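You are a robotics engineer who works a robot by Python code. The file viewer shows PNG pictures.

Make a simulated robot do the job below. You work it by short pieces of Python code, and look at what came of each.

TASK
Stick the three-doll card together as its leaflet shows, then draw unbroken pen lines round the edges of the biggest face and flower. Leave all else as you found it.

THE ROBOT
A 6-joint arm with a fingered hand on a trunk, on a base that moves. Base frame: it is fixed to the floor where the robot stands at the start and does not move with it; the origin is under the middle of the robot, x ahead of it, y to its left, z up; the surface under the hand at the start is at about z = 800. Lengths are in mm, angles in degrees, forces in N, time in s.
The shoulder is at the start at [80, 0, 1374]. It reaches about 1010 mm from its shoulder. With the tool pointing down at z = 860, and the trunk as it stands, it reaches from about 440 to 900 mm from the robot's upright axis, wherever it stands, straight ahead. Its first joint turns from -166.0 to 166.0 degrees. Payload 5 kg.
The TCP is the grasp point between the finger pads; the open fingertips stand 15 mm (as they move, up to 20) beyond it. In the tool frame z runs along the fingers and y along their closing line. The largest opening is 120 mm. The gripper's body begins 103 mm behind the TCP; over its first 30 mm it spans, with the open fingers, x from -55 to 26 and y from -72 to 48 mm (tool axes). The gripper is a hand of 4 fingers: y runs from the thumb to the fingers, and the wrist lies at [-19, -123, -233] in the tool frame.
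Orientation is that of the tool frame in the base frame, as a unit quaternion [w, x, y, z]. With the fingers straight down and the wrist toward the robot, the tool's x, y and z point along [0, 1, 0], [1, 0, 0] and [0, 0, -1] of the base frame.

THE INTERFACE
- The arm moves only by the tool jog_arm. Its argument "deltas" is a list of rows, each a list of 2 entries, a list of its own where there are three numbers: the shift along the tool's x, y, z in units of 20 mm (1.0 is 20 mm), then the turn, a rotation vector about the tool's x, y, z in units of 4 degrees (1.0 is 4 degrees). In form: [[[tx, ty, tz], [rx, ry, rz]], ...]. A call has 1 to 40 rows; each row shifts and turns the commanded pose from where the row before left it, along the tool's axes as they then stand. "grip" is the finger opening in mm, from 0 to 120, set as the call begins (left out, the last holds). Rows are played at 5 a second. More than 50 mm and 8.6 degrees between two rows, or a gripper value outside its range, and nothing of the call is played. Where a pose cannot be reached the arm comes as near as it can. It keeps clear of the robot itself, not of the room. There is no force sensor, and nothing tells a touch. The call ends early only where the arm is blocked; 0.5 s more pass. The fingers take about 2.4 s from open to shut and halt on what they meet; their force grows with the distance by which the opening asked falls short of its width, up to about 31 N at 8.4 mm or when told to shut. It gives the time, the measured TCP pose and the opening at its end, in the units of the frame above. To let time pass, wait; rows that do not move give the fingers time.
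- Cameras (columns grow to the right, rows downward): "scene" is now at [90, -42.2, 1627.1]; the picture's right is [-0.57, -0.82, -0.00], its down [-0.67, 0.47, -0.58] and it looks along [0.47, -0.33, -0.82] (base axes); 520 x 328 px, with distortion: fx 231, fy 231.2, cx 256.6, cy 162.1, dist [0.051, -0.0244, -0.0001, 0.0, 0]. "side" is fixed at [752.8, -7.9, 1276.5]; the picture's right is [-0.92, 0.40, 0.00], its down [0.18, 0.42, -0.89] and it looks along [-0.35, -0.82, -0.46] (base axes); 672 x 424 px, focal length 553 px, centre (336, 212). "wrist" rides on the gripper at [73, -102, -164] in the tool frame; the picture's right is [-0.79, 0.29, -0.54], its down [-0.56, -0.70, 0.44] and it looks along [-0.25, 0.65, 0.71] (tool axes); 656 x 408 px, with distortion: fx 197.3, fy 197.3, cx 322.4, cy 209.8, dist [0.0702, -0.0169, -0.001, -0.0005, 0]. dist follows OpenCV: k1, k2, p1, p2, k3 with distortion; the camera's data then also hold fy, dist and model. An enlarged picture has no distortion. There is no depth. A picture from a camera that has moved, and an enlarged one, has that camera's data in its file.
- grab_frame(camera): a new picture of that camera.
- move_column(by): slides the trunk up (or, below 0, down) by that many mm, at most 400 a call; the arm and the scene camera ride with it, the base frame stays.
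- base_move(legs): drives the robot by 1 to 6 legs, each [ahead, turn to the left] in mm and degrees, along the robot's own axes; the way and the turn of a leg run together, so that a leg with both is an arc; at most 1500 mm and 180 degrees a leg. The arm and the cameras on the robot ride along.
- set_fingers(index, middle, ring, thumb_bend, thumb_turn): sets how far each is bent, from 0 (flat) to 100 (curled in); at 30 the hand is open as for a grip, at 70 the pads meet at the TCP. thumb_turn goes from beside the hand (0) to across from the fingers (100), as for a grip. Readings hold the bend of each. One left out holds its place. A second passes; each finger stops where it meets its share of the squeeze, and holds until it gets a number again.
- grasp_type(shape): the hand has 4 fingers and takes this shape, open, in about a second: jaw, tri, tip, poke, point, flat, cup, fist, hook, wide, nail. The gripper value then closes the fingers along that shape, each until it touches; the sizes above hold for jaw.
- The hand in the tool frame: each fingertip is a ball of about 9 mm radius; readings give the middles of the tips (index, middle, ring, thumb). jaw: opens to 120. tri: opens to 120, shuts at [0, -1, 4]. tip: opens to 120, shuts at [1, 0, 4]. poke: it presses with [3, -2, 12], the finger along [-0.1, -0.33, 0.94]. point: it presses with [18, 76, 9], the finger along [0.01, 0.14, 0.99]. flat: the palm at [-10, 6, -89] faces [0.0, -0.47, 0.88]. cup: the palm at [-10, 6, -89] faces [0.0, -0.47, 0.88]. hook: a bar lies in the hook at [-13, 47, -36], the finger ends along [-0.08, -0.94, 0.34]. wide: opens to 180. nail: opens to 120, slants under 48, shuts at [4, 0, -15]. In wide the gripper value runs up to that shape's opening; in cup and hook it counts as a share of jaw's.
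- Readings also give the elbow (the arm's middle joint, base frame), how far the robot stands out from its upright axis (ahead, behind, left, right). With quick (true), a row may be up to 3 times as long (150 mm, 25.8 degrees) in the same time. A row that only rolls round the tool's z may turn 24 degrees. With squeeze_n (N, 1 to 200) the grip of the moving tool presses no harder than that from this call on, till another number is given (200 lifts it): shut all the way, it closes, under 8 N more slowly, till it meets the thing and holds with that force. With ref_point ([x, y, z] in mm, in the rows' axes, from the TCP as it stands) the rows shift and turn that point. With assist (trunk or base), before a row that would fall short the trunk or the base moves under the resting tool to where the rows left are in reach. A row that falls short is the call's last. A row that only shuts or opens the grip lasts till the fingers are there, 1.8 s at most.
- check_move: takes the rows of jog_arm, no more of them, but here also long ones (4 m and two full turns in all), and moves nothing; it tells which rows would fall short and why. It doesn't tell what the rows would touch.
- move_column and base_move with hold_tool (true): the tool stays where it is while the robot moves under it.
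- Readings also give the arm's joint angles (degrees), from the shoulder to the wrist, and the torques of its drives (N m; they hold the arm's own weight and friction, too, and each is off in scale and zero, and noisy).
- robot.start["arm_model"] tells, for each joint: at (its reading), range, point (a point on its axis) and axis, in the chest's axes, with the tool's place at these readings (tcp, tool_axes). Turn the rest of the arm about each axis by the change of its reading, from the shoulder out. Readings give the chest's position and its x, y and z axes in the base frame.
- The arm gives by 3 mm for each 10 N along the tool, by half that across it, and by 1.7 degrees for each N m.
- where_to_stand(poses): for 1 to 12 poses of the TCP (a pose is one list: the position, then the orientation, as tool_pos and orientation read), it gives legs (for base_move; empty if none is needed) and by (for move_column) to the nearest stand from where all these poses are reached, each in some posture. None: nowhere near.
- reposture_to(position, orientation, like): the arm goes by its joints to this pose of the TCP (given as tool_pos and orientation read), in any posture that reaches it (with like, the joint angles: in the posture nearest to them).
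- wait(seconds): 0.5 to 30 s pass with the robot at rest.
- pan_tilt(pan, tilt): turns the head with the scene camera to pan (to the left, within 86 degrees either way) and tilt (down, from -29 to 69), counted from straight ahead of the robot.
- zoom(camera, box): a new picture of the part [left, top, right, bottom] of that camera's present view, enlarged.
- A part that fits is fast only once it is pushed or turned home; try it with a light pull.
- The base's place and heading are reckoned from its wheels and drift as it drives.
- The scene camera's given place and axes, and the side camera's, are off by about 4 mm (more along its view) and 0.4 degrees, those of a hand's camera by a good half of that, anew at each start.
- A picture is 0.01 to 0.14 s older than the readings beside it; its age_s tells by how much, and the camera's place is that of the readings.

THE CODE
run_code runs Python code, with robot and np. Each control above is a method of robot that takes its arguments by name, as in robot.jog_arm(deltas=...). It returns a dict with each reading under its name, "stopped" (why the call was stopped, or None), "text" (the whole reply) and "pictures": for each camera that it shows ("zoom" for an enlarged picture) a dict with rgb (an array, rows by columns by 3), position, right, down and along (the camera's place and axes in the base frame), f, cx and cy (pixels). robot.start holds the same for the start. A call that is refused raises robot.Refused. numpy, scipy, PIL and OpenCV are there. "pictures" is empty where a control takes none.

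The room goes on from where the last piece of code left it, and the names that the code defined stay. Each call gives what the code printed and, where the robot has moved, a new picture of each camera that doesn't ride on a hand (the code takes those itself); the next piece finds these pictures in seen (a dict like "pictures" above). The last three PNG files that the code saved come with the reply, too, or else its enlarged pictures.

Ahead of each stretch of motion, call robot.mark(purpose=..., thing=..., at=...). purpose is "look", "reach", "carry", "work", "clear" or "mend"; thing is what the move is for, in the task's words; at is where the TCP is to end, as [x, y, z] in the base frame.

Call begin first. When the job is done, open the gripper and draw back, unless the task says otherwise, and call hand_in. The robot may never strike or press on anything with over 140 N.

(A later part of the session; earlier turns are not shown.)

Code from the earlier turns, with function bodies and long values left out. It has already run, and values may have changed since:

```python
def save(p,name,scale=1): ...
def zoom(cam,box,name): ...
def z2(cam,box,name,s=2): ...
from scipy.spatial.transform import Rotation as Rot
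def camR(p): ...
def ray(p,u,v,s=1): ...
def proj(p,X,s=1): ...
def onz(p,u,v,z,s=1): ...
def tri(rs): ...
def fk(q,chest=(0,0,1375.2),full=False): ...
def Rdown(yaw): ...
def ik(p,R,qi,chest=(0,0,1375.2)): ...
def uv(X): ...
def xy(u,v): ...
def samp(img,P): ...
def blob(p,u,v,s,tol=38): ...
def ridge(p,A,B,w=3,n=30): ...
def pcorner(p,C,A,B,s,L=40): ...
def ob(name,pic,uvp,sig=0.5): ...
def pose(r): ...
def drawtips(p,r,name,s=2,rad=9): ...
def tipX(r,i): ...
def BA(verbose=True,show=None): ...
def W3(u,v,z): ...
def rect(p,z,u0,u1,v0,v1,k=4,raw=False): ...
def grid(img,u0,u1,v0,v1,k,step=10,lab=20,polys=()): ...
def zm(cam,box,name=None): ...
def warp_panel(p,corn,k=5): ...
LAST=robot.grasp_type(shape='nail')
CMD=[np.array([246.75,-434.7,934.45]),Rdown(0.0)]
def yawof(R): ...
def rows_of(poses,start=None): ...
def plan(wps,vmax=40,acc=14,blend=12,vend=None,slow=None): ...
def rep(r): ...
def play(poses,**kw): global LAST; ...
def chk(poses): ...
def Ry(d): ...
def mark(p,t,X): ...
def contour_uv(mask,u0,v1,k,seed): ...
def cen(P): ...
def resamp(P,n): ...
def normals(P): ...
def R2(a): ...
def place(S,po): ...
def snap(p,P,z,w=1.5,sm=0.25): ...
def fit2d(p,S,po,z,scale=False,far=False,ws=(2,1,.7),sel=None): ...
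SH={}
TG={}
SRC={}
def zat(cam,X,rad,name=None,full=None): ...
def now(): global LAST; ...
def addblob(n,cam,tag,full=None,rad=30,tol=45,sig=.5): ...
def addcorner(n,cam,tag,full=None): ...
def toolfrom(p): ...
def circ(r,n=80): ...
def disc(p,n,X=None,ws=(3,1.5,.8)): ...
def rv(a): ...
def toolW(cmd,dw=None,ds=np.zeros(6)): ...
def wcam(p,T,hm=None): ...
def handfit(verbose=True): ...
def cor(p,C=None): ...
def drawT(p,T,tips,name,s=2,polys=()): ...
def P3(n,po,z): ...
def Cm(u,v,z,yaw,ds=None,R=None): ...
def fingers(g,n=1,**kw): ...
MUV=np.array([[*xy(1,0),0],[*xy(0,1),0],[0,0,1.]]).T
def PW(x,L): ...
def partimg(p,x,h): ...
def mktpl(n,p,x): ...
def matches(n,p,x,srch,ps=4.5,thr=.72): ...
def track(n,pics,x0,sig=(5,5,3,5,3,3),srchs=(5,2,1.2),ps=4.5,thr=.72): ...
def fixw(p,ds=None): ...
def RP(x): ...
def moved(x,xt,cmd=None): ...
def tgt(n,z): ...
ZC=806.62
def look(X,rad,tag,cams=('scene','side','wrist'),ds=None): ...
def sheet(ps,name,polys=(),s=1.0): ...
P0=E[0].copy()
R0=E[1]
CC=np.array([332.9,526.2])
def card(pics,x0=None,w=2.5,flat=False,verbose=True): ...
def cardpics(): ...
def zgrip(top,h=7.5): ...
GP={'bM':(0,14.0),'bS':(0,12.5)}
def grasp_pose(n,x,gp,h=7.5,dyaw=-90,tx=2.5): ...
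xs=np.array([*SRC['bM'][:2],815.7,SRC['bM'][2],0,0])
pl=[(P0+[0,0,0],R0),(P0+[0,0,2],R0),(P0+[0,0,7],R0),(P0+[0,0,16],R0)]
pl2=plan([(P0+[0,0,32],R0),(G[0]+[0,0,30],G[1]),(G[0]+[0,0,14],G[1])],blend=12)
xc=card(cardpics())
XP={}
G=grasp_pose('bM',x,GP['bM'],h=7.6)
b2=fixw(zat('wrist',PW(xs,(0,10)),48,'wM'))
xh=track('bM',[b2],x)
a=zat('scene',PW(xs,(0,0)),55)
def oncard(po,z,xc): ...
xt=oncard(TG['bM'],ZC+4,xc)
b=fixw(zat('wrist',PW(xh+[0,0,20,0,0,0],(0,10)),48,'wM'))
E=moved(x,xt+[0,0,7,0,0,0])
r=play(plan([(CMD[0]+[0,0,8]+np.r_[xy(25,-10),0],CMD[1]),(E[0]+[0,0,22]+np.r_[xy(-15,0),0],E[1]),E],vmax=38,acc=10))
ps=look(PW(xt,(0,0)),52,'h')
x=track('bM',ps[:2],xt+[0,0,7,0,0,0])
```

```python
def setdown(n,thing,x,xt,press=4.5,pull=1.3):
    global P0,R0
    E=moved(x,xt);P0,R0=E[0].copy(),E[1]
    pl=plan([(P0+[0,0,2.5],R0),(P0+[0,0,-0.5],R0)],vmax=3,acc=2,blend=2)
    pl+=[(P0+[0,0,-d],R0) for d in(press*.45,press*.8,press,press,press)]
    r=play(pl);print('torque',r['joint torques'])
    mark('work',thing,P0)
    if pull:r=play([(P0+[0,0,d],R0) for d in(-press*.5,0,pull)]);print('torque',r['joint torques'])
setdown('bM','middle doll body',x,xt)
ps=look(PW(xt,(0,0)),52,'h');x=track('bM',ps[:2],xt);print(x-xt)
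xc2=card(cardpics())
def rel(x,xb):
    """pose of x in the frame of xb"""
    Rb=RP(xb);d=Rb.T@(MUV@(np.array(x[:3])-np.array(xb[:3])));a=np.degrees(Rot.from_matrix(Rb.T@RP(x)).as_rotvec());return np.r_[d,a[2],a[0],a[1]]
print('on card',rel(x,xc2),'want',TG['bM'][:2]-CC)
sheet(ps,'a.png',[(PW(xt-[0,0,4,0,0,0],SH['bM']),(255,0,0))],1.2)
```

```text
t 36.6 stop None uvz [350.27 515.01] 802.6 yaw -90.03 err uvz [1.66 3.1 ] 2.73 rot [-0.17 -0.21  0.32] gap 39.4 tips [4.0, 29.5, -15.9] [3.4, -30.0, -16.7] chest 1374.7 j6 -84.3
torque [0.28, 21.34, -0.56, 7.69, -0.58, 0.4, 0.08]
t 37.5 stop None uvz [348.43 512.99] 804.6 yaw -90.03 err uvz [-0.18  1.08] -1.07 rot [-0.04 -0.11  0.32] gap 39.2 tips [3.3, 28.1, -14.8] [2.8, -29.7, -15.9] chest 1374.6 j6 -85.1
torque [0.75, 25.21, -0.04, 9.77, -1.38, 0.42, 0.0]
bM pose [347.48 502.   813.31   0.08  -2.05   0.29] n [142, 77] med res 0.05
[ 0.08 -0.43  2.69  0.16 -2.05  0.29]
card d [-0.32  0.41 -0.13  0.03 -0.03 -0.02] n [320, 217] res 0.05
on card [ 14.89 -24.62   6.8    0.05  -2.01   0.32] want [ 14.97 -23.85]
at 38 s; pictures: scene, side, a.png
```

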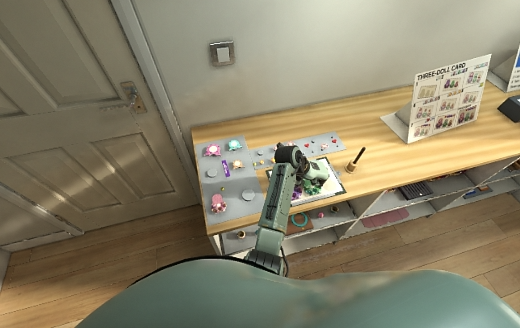

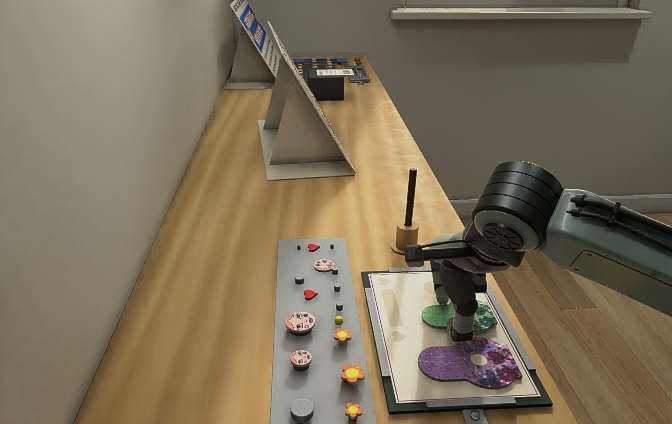

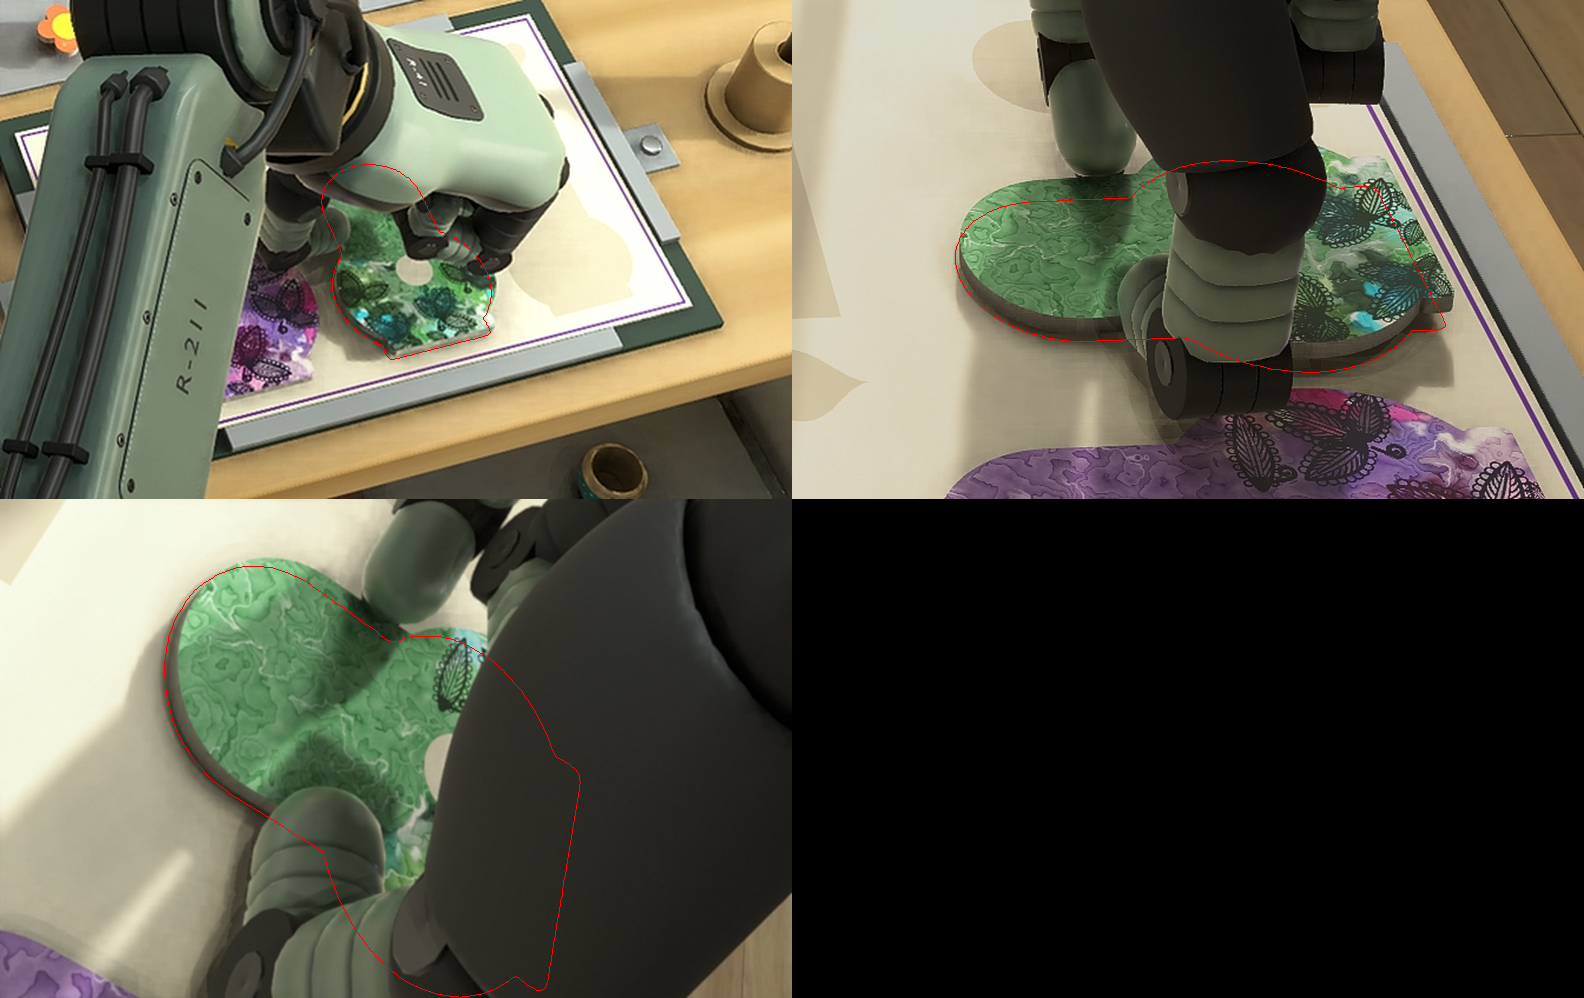

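```python
mark('mend','middle doll body',P0)
xt=oncard(TG['bM'],ZC+4,xc2)
E=moved(x,xt);P0,R0=E[0].copy(),E[1]
pl=[(P0+[0,0,d],R0) for d in(4.5,6,4,1.5,-.5,-3,-5.5,-7.5,-8,-8,-8)]
r=play(pl);print('torque',r['joint torques'])
ps=look(PW(xt,(0,0)),52,'h');x=track('bM',ps[:2],xt);print(x-xt);xc2=card(cardpics());print('on card',rel(x,xc2),'want',TG['bM'][:2]-CC)
sheet(ps,'a.png',[(PW(xt-[0,0,4,0,0,0],SH['bM']),(255,0,0))],1.2)
r=play([(P0+[0,0,d],R0) for d in(-5,-2,0.5)]);print('torque',r['joint torques'])
ps=look(PW(xt,(0,0)),52,'h');x=track('bM',ps[:2],xt);print(x-xt);xc2=card(cardpics());print('on card',rel(x,xc2),'want',TG['bM'][:2]-CC)
```

```text
t 39.8 stop None uvz [348.75 514.8 ] 801.7 yaw -90.4 err uvz [-0.    1.85] 6.32 rot [-0.54  0.11  0.07] gap 40.4 tips [3.3, 29.1, -14.9] [2.5, -29.3, -16.9] chest 1373.7 j6 -82.7
torque [0.32, 17.33, -0.42, 6.0, 0.1, 0.23, -0.06]
bM pose [348.62 503.41 810.39  -0.25  -0.08   0.04] n [133, 79] med res 0.06
[ 1.06  0.64 -0.23 -0.22 -0.08  0.04]
card d [-0.16  0.47 -0.21  0.03 -0.03 -0.02] n [313, 225] res 0.04
on card [ 15.88 -23.28   3.97  -0.28  -0.05   0.06] want [ 14.97 -23.85]
t 40.9 stop None uvz [348.13 514.16] 804.1 yaw -90.51 err uvz [-0.63  1.21] 0.22 rot [-0.07  0.15 -0.04] gap 38.8 tips [3.3, 29.1, -14.9] [2.0, -30.0, -15.5] chest 1374.3 j6 -83.4
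torque [0.45, 24.41, -0.45, 11.16, -1.33, 0.44, -0.03]
bM pose [348.56 503.21 811.52  -0.25  -1.28   0.83] n [134, 78] med res 0.02
[ 1.    0.45  0.9  -0.21 -1.28  0.83]
card d [-0.32  0.32 -0.15  0.02 -0.02 -0.02] n [316, 223] res 0.04
on card [ 15.97 -23.32   5.04  -0.27  -1.26   0.85] want [ 14.97 -23.85]
at 41 s; pictures: scene, side, a.png
```

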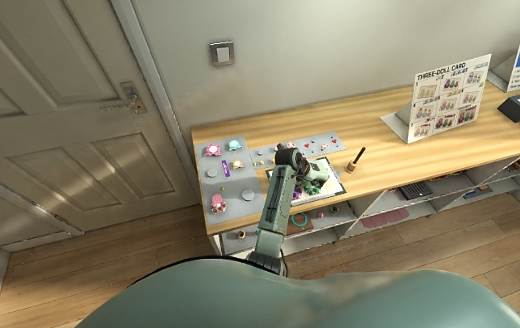

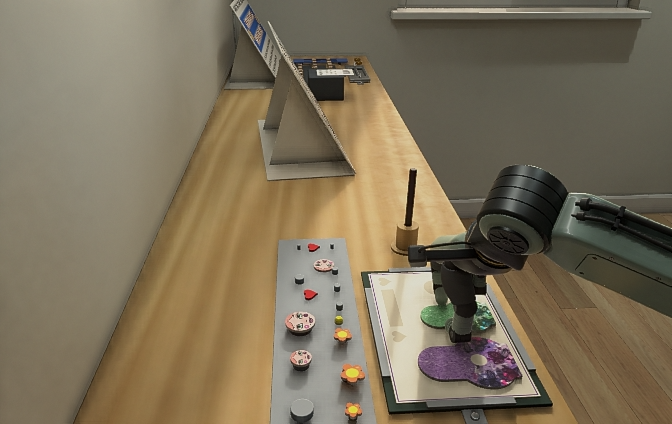

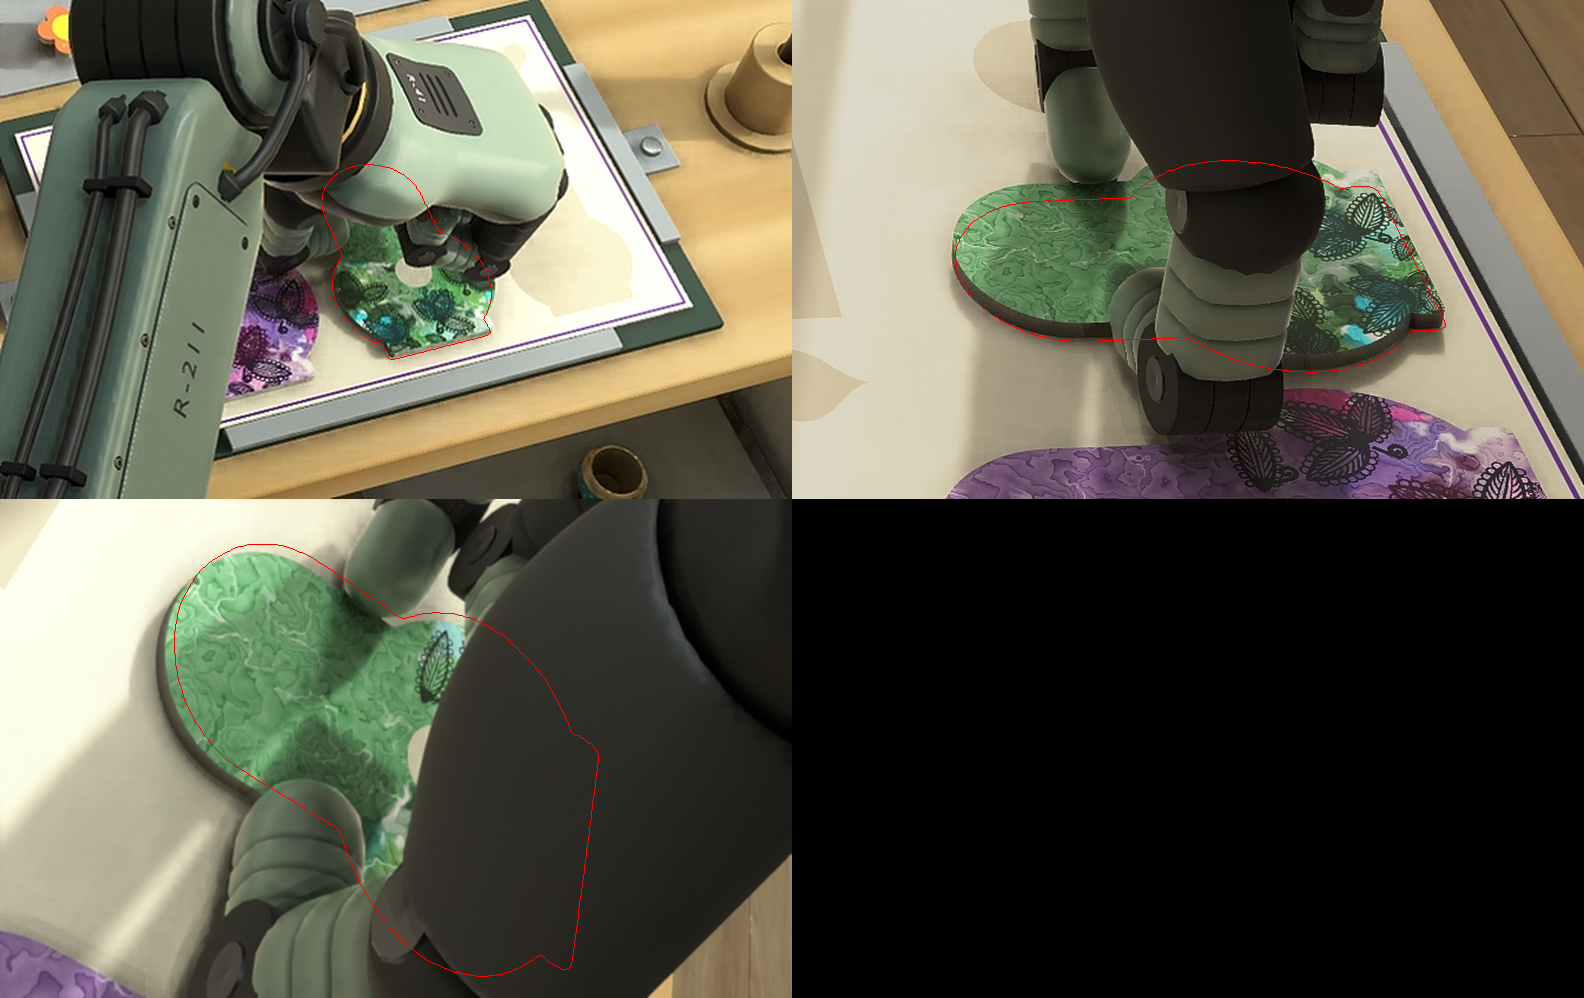

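```python
xt=oncard(TG['bM'],ZC+4,xc2)
xx=x.copy();xx[4]=0;xx[5]=0;xx[2]=x[2]-0.4
E=moved(xx,xt);P0,R0=E[0].copy(),E[1]
r=play([(P0+[0,0,d],R0) for d in(2.5,1.5,0.5,-.3)])
r=play([(P0+[0,0,d],R0) for d in(-.3,0,2,5,7.5)],grip=46)
ps=look(PW(xt,(0,0)),52,'h');x=track('bM',ps[:2],xt);print(x-xt);xc2=card(cardpics());print('on card',rel(x,xc2),'want',TG['bM'][:2]-CC)
sheet(ps,'a.png',[(PW(xt-[0,0,4,0,0,0],SH['bM']),(255,0,0))],1.2)
```

```text
t 41.9 stop None uvz [346.75 515.05] 803.0 yaw -90.51 err uvz [-0.97  2.64] -0.07 rot [-0.07  0.15 -0.25] gap 38.8 tips [3.3, 29.1, -14.9] [2.0, -30.0, -15.5] chest 1374.4 j6 -83.5
t 44.0 stop None uvz [347.44 513.7 ] 810.6 yaw -90.51 err uvz [-0.28  1.29] -0.27 rot [-0.07  0.15 -0.25] gap 45.2 tips [1.6, 31.2, -13.6] [2.5, -33.5, -16.2] chest 1374.4 j6 -84.4
bM pose [346.51 503.16 810.42  -0.57   0.02   0.11] n [152, 89] med res 0.05
[-1.05  0.48 -0.2  -0.53  0.02  0.11]
card d [-0.33  0.39 -0.08  0.04 -0.04 -0.03] n [317, 215] res 0.06
on card [ 13.93 -23.44   3.85  -0.6    0.05   0.14] want [ 14.97 -23.85]
at 44 s; pictures: scene, side, a.png
```

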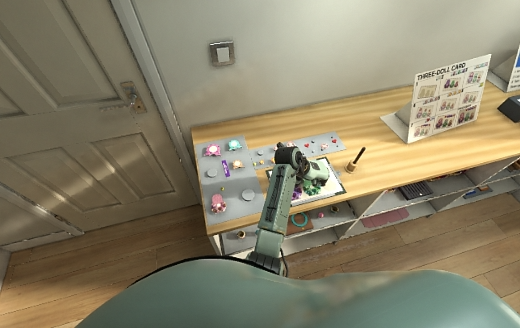

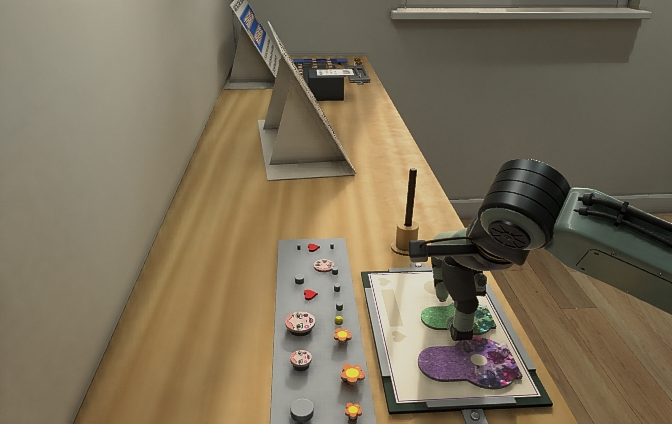

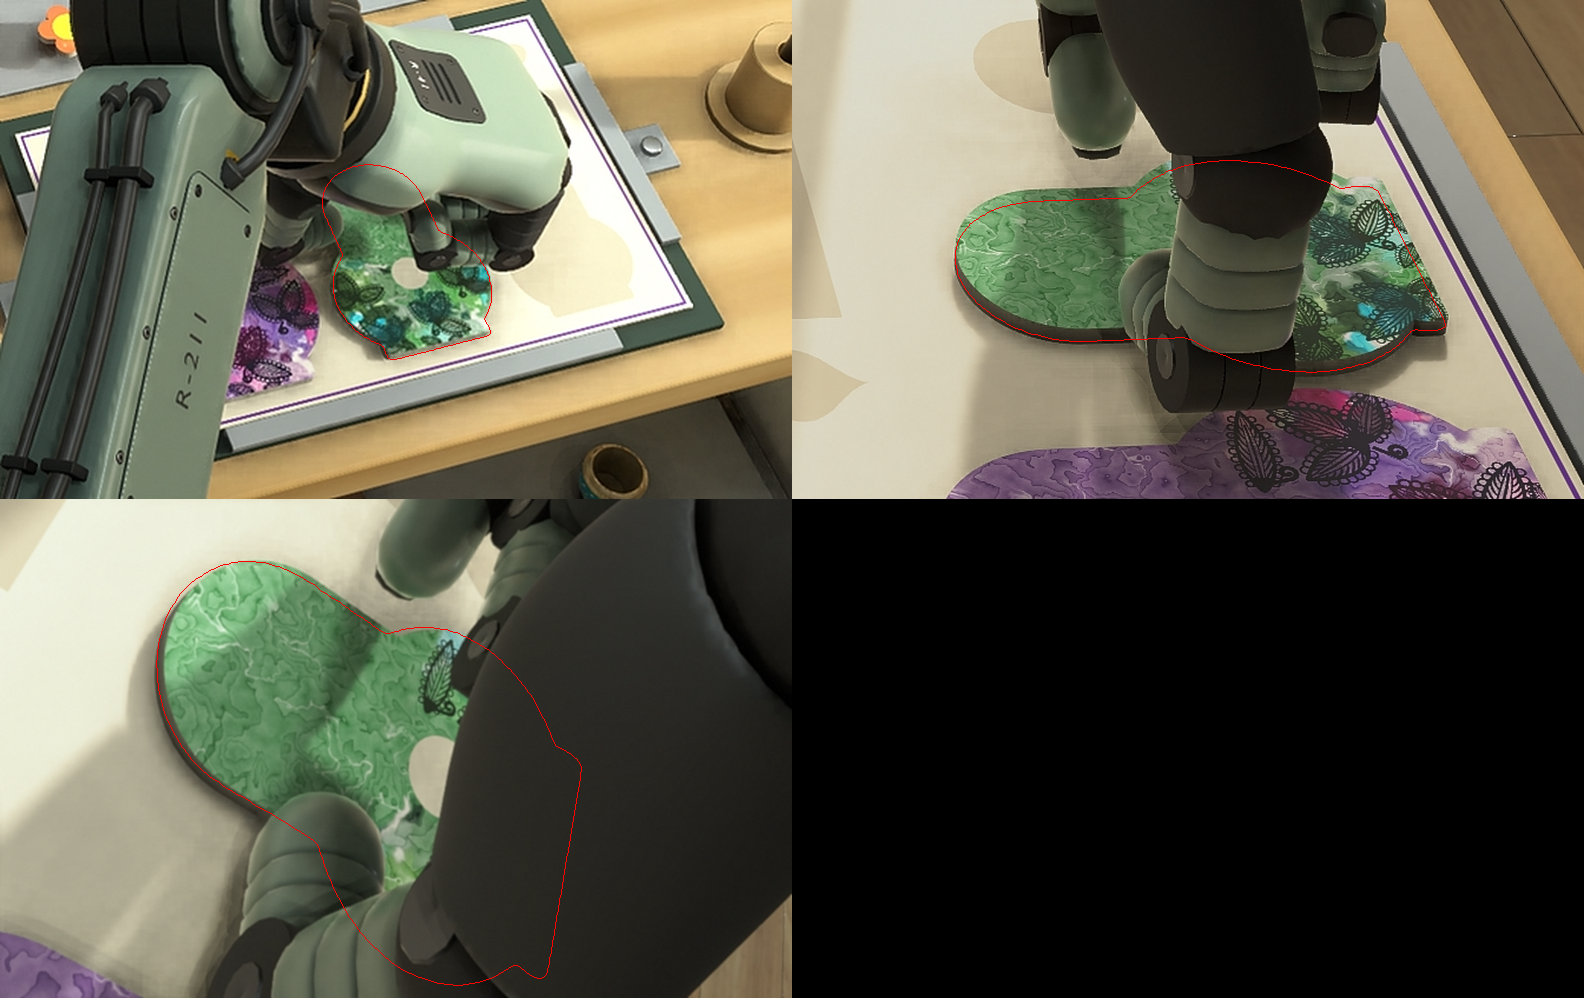

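```python
def rayS(p,a,b,s=1.2):
    k=660/p['rgb'].shape[1]*s;ky=416*s/p['rgb'].shape[0];return ray(cor(p),a/k,b/ky)
Xn,e=tri([rayS(ps[1],1099-792,156),rayS(ps[2],381,587-499)]);T=toolW(CMD);print('nail in tool',T[1].T@(Xn-T[0]),e)
X=PW(x,(0,-2));R=Ry(-90);X=X-R@np.array([3.5,0,0]);u,v=uv(X)
PP=Cm(u,v,810.6-4.5,-90)
mark('work','middle doll body',PP[0])
pl=[(CMD[0]+[0,0,.3],CMD[1])]+plan([(PP[0]+[0,0,5],PP[1]),(PP[0]+[0,0,1],PP[1])],vmax=8,acc=4,blend=3)
pl+=[(PP[0]+[0,0,d],PP[1]) for d in(-1,-3,-5,-7,-7,-7,-7)]
r=play(pl,grip=14);print('torque',r['joint torques'])
ps=look(PW(xt,(0,0)),52,'h');x=track('bM',ps[:2],xt);print(x-xt);xc2=card(cardpics());print('on card',rel(x,xc2),'want',TG['bM'][:2]-CC)
sheet(ps,'a.png',[(PW(xt-[0,0,4,0,0,0],SH['bM']),(255,0,0))],1.2)
```

```text
nail in tool [ 3.47 26.15 -5.37] [np.float64(0.8317235920005297), np.float64(0.8317235920004904)]
t 48.3 stop None uvz [347.23 500.07] 805.6 yaw -89.93 err uvz [-0.57  3.31] 6.49 rot [-0.49 -0.1  -0.05] gap 13.7 tips [4.4, 15.4, -14.5] [2.6, -16.6, -16.4] chest 1374.0 j6 -83.4
torque [-0.75, 15.55, -0.64, 6.07, 0.48, -0.04, -0.21]
bM pose [346.55 503.25 810.28  -0.56  -0.04   0.24] n [71, 67] med res 0.03
[-1.02  0.57 -0.34 -0.52 -0.04  0.24]
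card d [-0.35  0.51 -0.17  0.02 -0.02 -0.02] n [305, 256] res 0.04
on card [ 13.98 -23.47   3.82  -0.59  -0.02   0.26] want [ 14.97 -23.85]
at 48 s; pictures: scene, side, a.png
```

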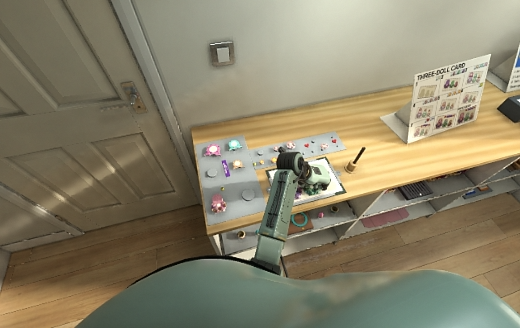

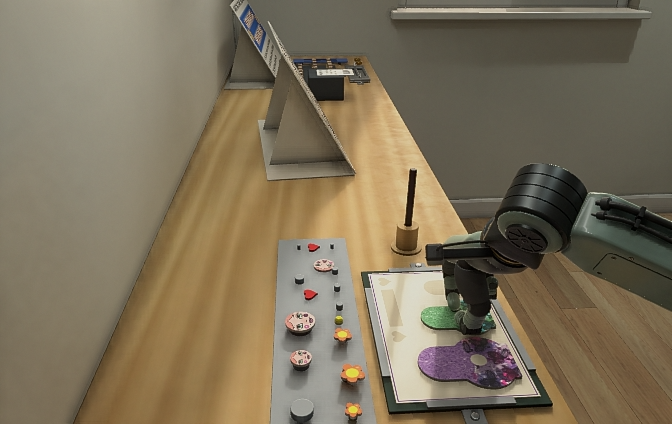

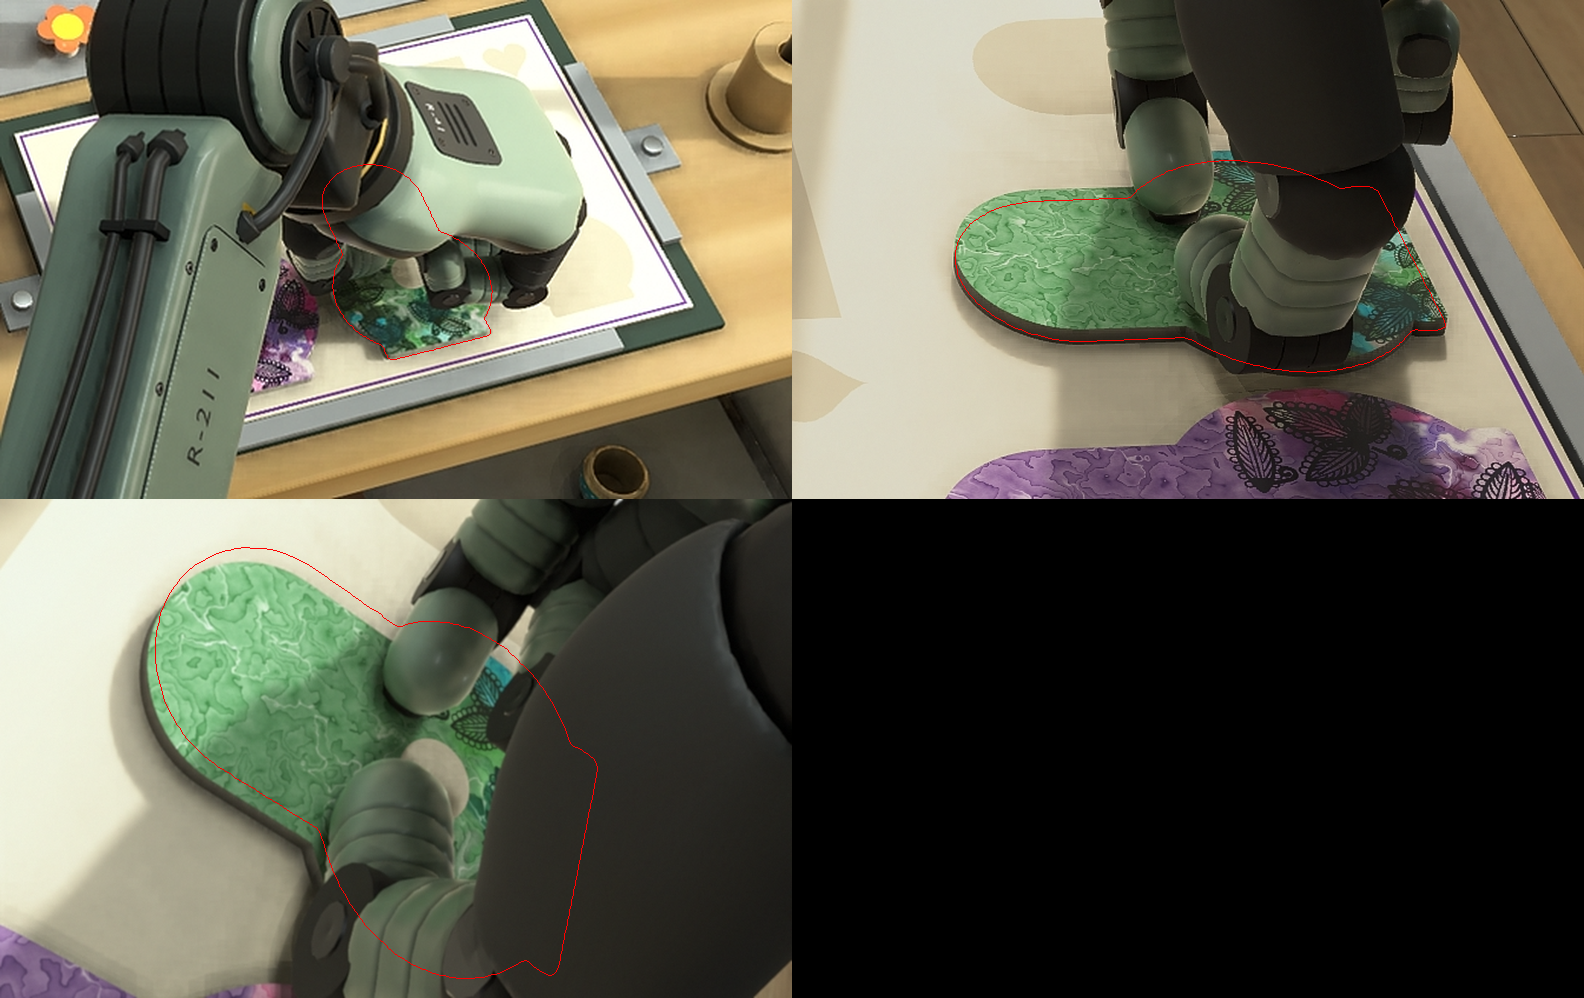

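```python
xM=x.copy();xM[2]=ZC+4;xM[4:]=0
G=grasp_pose('bM',xM,GP['bM'],h=8.2)
mark('work','middle doll body',G[0])
r=play([(PP[0]+[0,0,d],PP[1]) for d in(-3,1,4)])
pl=[(CMD[0]+[0,0,.5],CMD[1])]+plan([(G[0]+[0,0,6.5],G[1]),G],vmax=5,acc=3,blend=2)
r=play(pl,grip=48)
r=fingers(0,squeeze_n=8)
ps=look(PW(xt,(0,0)),52,'h',('scene','side'));x=track('bM',ps[:2],xt);xc2=card(cardpics());print('on card',rel(x,xc2))
r=play([(G[0]+[0,0,d],G[1]) for d in(.8,1.6)]);print('torque',r['joint torques'])
ps=look(PW(xt,(0,0)),52,'h');x=track('bM',ps[:2],xt);print(x-xt);xc2=card(cardpics());print('on card',rel(x,xc2),'want',TG['bM'][:2]-CC)
sheet(ps,'a.png',[(PW(xt-[0,0,4,0,0,0],SH['bM']),(255,0,0))],1.2)
```

```text
t 49.4 stop None uvz [346.47 498.32] 810.8 yaw -89.93 err uvz [-1.34  1.55] 0.69 rot [ 0.11  0.03 -0.05] gap 14.2 tips [3.6, 18.0, -13.3] [2.8, -16.9, -16.1] chest 1373.8 j6 -84.6
t 51.9 stop None uvz [348.45 515.96] 803.4 yaw -90.51 err uvz [0.51 2.11] -0.46 rot [-0.    0.05 -0.07] gap 48.1 tips [2.8, 32.3, -15.5] [2.8, -33.5, -15.4] chest 1373.9 j6 -83.7
t 53.2 stop None uvz [348.29 515.8 ] 803.8 yaw -90.51 err uvz [0.35 1.95] -0.06 rot [-0.    0.05 -0.07] gap 38.9 tips [2.8, 28.7, -13.9] [3.2, -31.3, -16.2] chest 1373.9 j6 -83.8
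bM pose [346.77 503.19 810.38  -0.59   0.02   0.1 ] n [142, 83] med res 0.02
card d [-0.08  0.43 -0.1   0.04 -0.01 -0.01] n [314, 223] res 0.04
on card [ 13.93 -23.45   3.86  -0.62   0.03   0.11]
t 54.0 stop None uvz [348.32 516.34] 804.8 yaw -90.51 err uvz [0.37 2.49] -0.66 rot [-0.    0.05 -0.07] gap 38.7 tips [2.8, 28.7, -13.9] [3.2, -31.3, -16.2] chest 1373.9 j6 -83.9
torque [0.43, 25.25, -0.56, 11.43, -1.48, 0.45, -0.02]
bM pose [346.47 503.3  811.2   -0.58  -0.37   0.12] n [144, 83] med res 0.03
[-1.09  0.63  0.58 -0.54 -0.37  0.12]
card d [-0.34  0.5   0.52  0.02 -0.43 -0.04] n [317, 220] res 0.05
on card [ 13.91 -23.44   3.87  -0.6    0.07   0.16] want [ 14.97 -23.85]
at 54 s; pictures: scene, side, a.png
```

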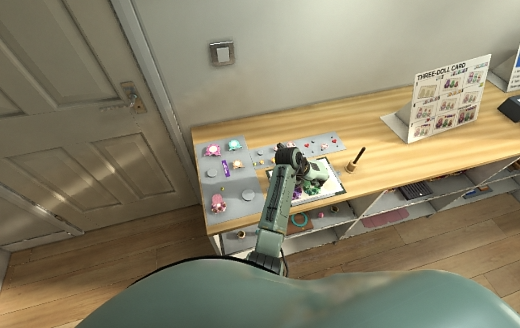

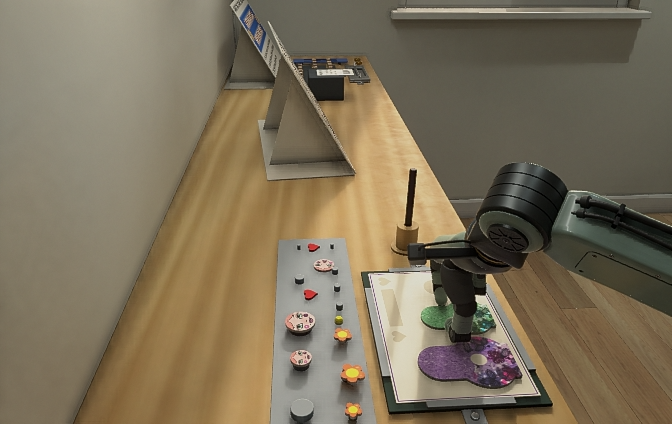

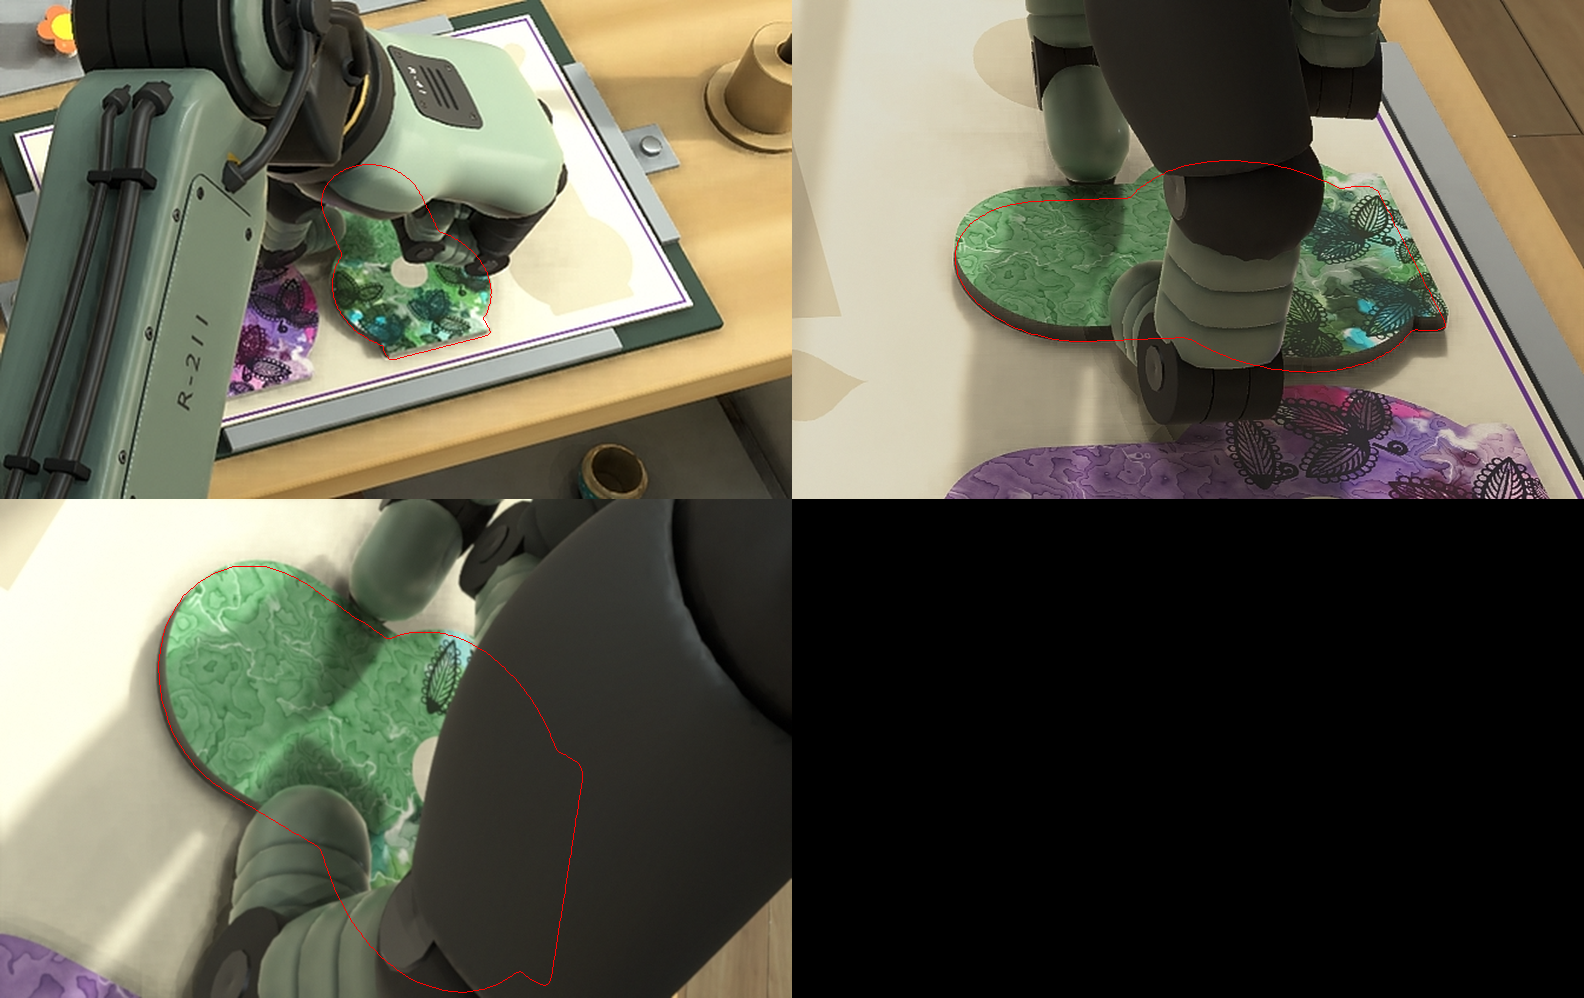

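```python
RELC={'bB':rel(XP['bB'],np.r_[CC+[-.46,.08],ZC,-.02,0,0]),'bM':np.array([13.92,-23.44,4,-.6,0,0])}
xs=np.array([*SRC['bS'][:2],815.7,SRC['bS'][2],0,0]);G2=grasp_pose('bS',xs,GP['bS'],h=8.5)
for H in(1374,1400,1420):
    for dz in(0,14,25,35):
        q,e=ik(G2[0]+[0,0,dz],G2[1],LAST['joint angles'],(0,0,H));print(H,dz,q.round(1),round(e,1))
```

```text
1374 0 [   3.4   10.4    0.    96.2  -39.1 -112.6   92.3] 0.0
1374 14 [   3.4   10.8    0.    98.1  -39.7 -114.4   90.7] 0.0
1374 25 [   3.4   10.8    0.    99.5  -40.2 -115.    89.5] 3.4
1374 35 [   3.6   10.7    0.   100.8  -40.5 -115.    88.6] 9.1
1400 0 [   3.4    9.9    0.    92.5  -38.1 -109.3   95.1] 0.0
1400 14 [   3.4   10.1    0.    94.5  -38.6 -111.1   93.6] 0.0
1400 25 [   3.4   10.4    0.    96.1  -39.  -112.5   92.4] 0.0
1400 35 [   3.4   10.6    0.    97.4  -39.5 -113.7   91.3] 0.0
1420 0 [   3.4    9.7    0.    89.4  -37.4 -106.7   97.2] 0.0
1420 14 [   3.4    9.8    0.    91.6  -37.9 -108.5   95.7] 0.0
1420 25 [   3.4    9.9    0.    93.2  -38.2 -109.9   94.5] 0.0
1420 35 [   3.4   10.1    0.    94.7  -38.6 -111.2   93.5] 0.0
at 54 s; pictures: none, as the robot has not moved
```

```python
def leave(wps,grip,back=None,up=(0,1.5,5,11),**kw):
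    """set the card back, open, lift off and go on through wps"""
    R=CMD[1];P=(CMD[0] if back is None else back).copy()
    pl=[(P+[0,0,d],R) for d in up];sv=list(CMD);CMD[:]=pl[-1];pl2=plan(wps,**kw);CMD[:]=sv
    c=robot.check_move(deltas=rows_of(pl+pl2))
    if 'every row is in reach' not in c['text']:print(c['text']);raise RuntimeError('reach')
    return play(pl+pl2,grip=grip)
mark('clear','middle doll body',G[0]+[0,0,20])
r=play([(G[0]+[0,0,.2],G[1])])
mark('reach','small doll body',G2[0])
r=leave([(CMD[0]+[0,0,24],CMD[1]),(G2[0]+[0,0,20]+np.r_[xy(60,0),0],G2[1]),(G2[0]+[0,0,11],G2[1])],44)
xc=card(cardpics())
b=fixw(zat('wrist',PW(xs,(0,8)),42,'wM'));x=track('bS',[b],xs);print(x-xs)
a=zat('scene',PW(xs,(0,0)),55);track('bS',[a],xs)
sheet([b,a],'a.png',[(PW(x,SH['bS']),(255,0,0))],1.2)
```

```text
t 54.5 stop None uvz [346.99 516.2 ] 803.6 yaw -90.51 err uvz [-0.95  2.34] -0.46 rot [-0.    0.05 -0.07] gap 38.7 tips [2.8, 28.7, -13.9] [3.2, -31.3, -16.2] chest 1373.9 j6 -83.7
t 58.6 stop None uvz [-26.66 527.85] 818.2 yaw -89.93 err uvz [-0.57  1.38] -0.71 rot [ 0.02  0.16 -0.05] gap 44.0 tips [2.7, 31.2, -14.9] [3.2, -33.3, -16.3] chest 1373.9 j6 -114.1
card d [-0.24  0.51 -0.1   0.01 -0.01 -0.03] n [366, 402] res 0.04
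bS pose [-26.92 518.03 816.83   0.14   0.06   0.5 ] n [60] med res 0.02
[ 0.41 -0.16  1.13  0.14  0.06  0.5 ]
bS pose [-27.41 518.01 815.76   0.18  -0.73   0.46] n [52] med res 0.02
at 59 s; pictures: scene, side, a.png
```

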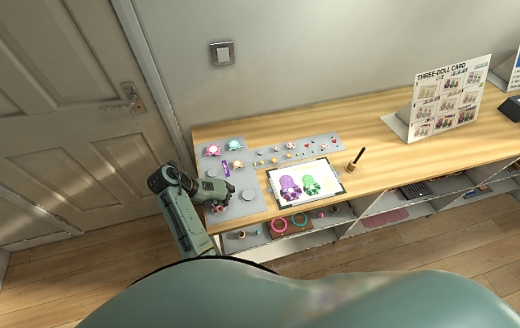

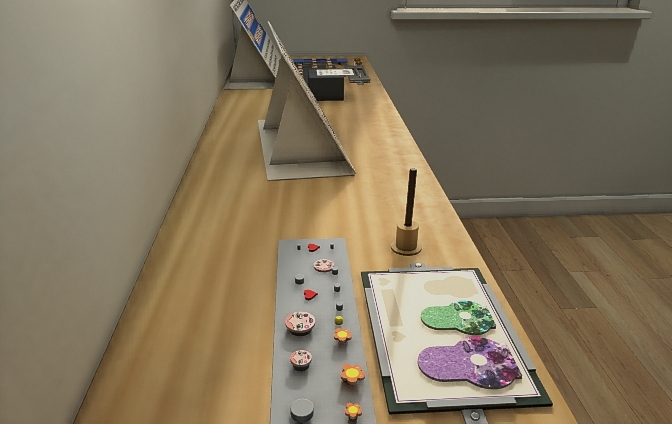

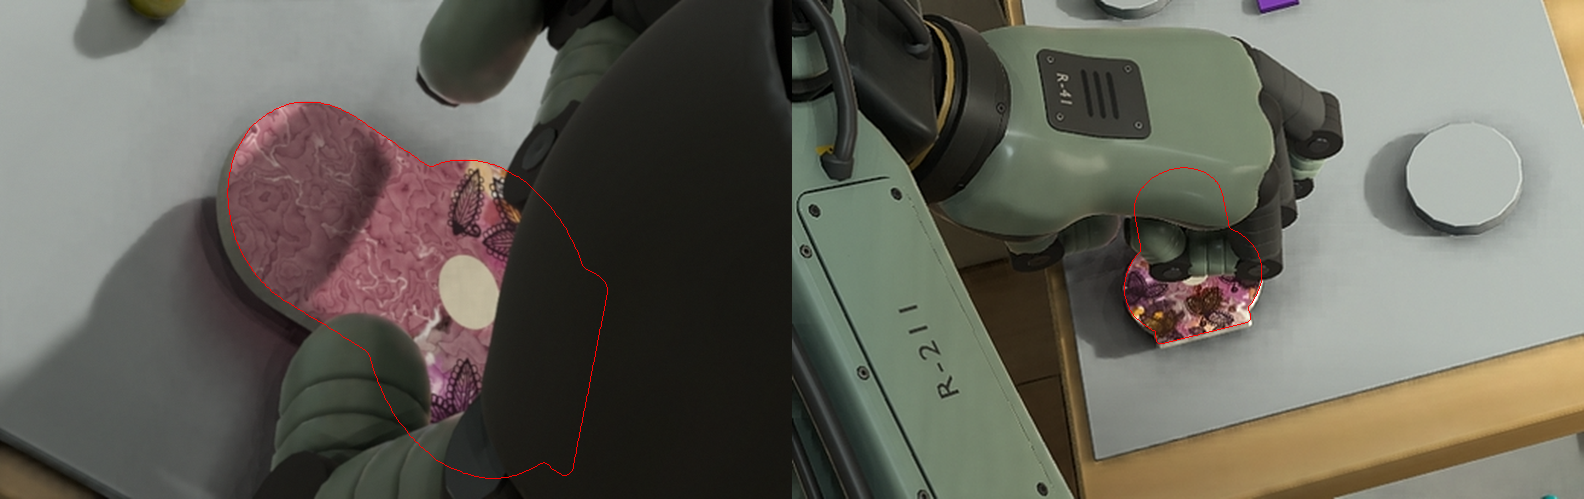

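```python
x[2]-=0.6
G=grasp_pose('bS',x,GP['bS'],h=8.2)
r=play(plan([G],vmax=5,acc=3))
r=fingers(0,squeeze_n=8)
b2=fixw(zat('wrist',PW(xs,(0,8)),42,'wM'));xh=track('bS',[b2],x);print('top - tcp',xh[2]-toolW(CMD)[0][2])
assert r['finger_gap']>26
xt=oncard(TG['bS'],ZC+4,xc);E=moved(xh,xt+[0,0,7,0,0,0])
mark('carry','small doll body',E[0]-[0,0,7])
pl=plan([(CMD[0]+[0,0,14],CMD[1]),(CMD[0]+[0,0,23]+np.r_[xy(70,0),0],CMD[1]),(E[0]+[0,0,20]+np.r_[xy(-15,0),0],E[1]),E],vmax=38,acc=10,vend=(12,6),blend=6)
chk(pl);r=play(pl)
ps=look(PW(xt,(0,0)),45,'h');x=track('bS',ps[:2],xt+[0,0,7,0,0,0]);[track('bS',[p],x) for p in ps];print(x-xt)
sheet([b2]+ps,'a.png',[(PW(x,SH['bS']),(0,255,255)),(PW(xt-[0,0,4,0,0,0],SH['bS']),(255,0,0))],1.2)
```

```text
t 59.9 stop None uvz [-26.35 527.86] 808.1 yaw -89.81 err uvz [-0.64  1.54] -0.05 rot [ 0.09 -0.08 -0.08] gap 44.0 tips [2.7, 31.2, -14.9] [3.2, -33.3, -16.3] chest 1373.9 j6 -112.4
t 61.6 stop None uvz [-26.94 527.44] 807.9 yaw -89.81 err uvz [-1.23  1.12] -0.25 rot [ 0.07 -0.19 -0.08] gap 29.6 tips [3.4, 23.5, -14.5] [3.4, -26.2, -16.6] chest 1373.9 j6 -112.4
bS pose [-27.79 518.35 816.2    0.72  -0.2    0.07] n [25] med res 0.02
top - tcp 6.768683609313257
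18 rows: every row is in reach
fingertips at the last pose, as now bent (base frame): [[330.0, -589.0, 825.0], [327.0, -557.0, 877.0], [307.0, -547.0, 885.0], [347.0, -542.0, 827.0]]
t 65.7 stop None uvz [422.86 503.46] 811.6 yaw -90.4 err uvz [0.07 1.34] 0.43 rot [-0.    0.12  0.08] gap 29.4 tips [3.4, 23.5, -14.5] [3.4, -26.2, -16.6] chest 1373.9 j6 -78.9
bS pose [422.49 492.6  818.67  -0.13  -0.33  -0.62] n [90, 32] med res 0.05
bS pose [422.92 492.99 817.96  -0.11  -0.18  -0.52] n [90] med res 0.02
bS pose [422.34 492.51 818.6   -0.32  -0.29  -0.6 ] n [32] med res 0.02
bS pose [420.49 493.29 817.38  -0.21  -0.2   -0.46] n [40] med res 0.02
[ 1.96 -0.56  8.05 -0.1  -0.33 -0.62]
at 66 s; pictures: scene, side, a.png
```

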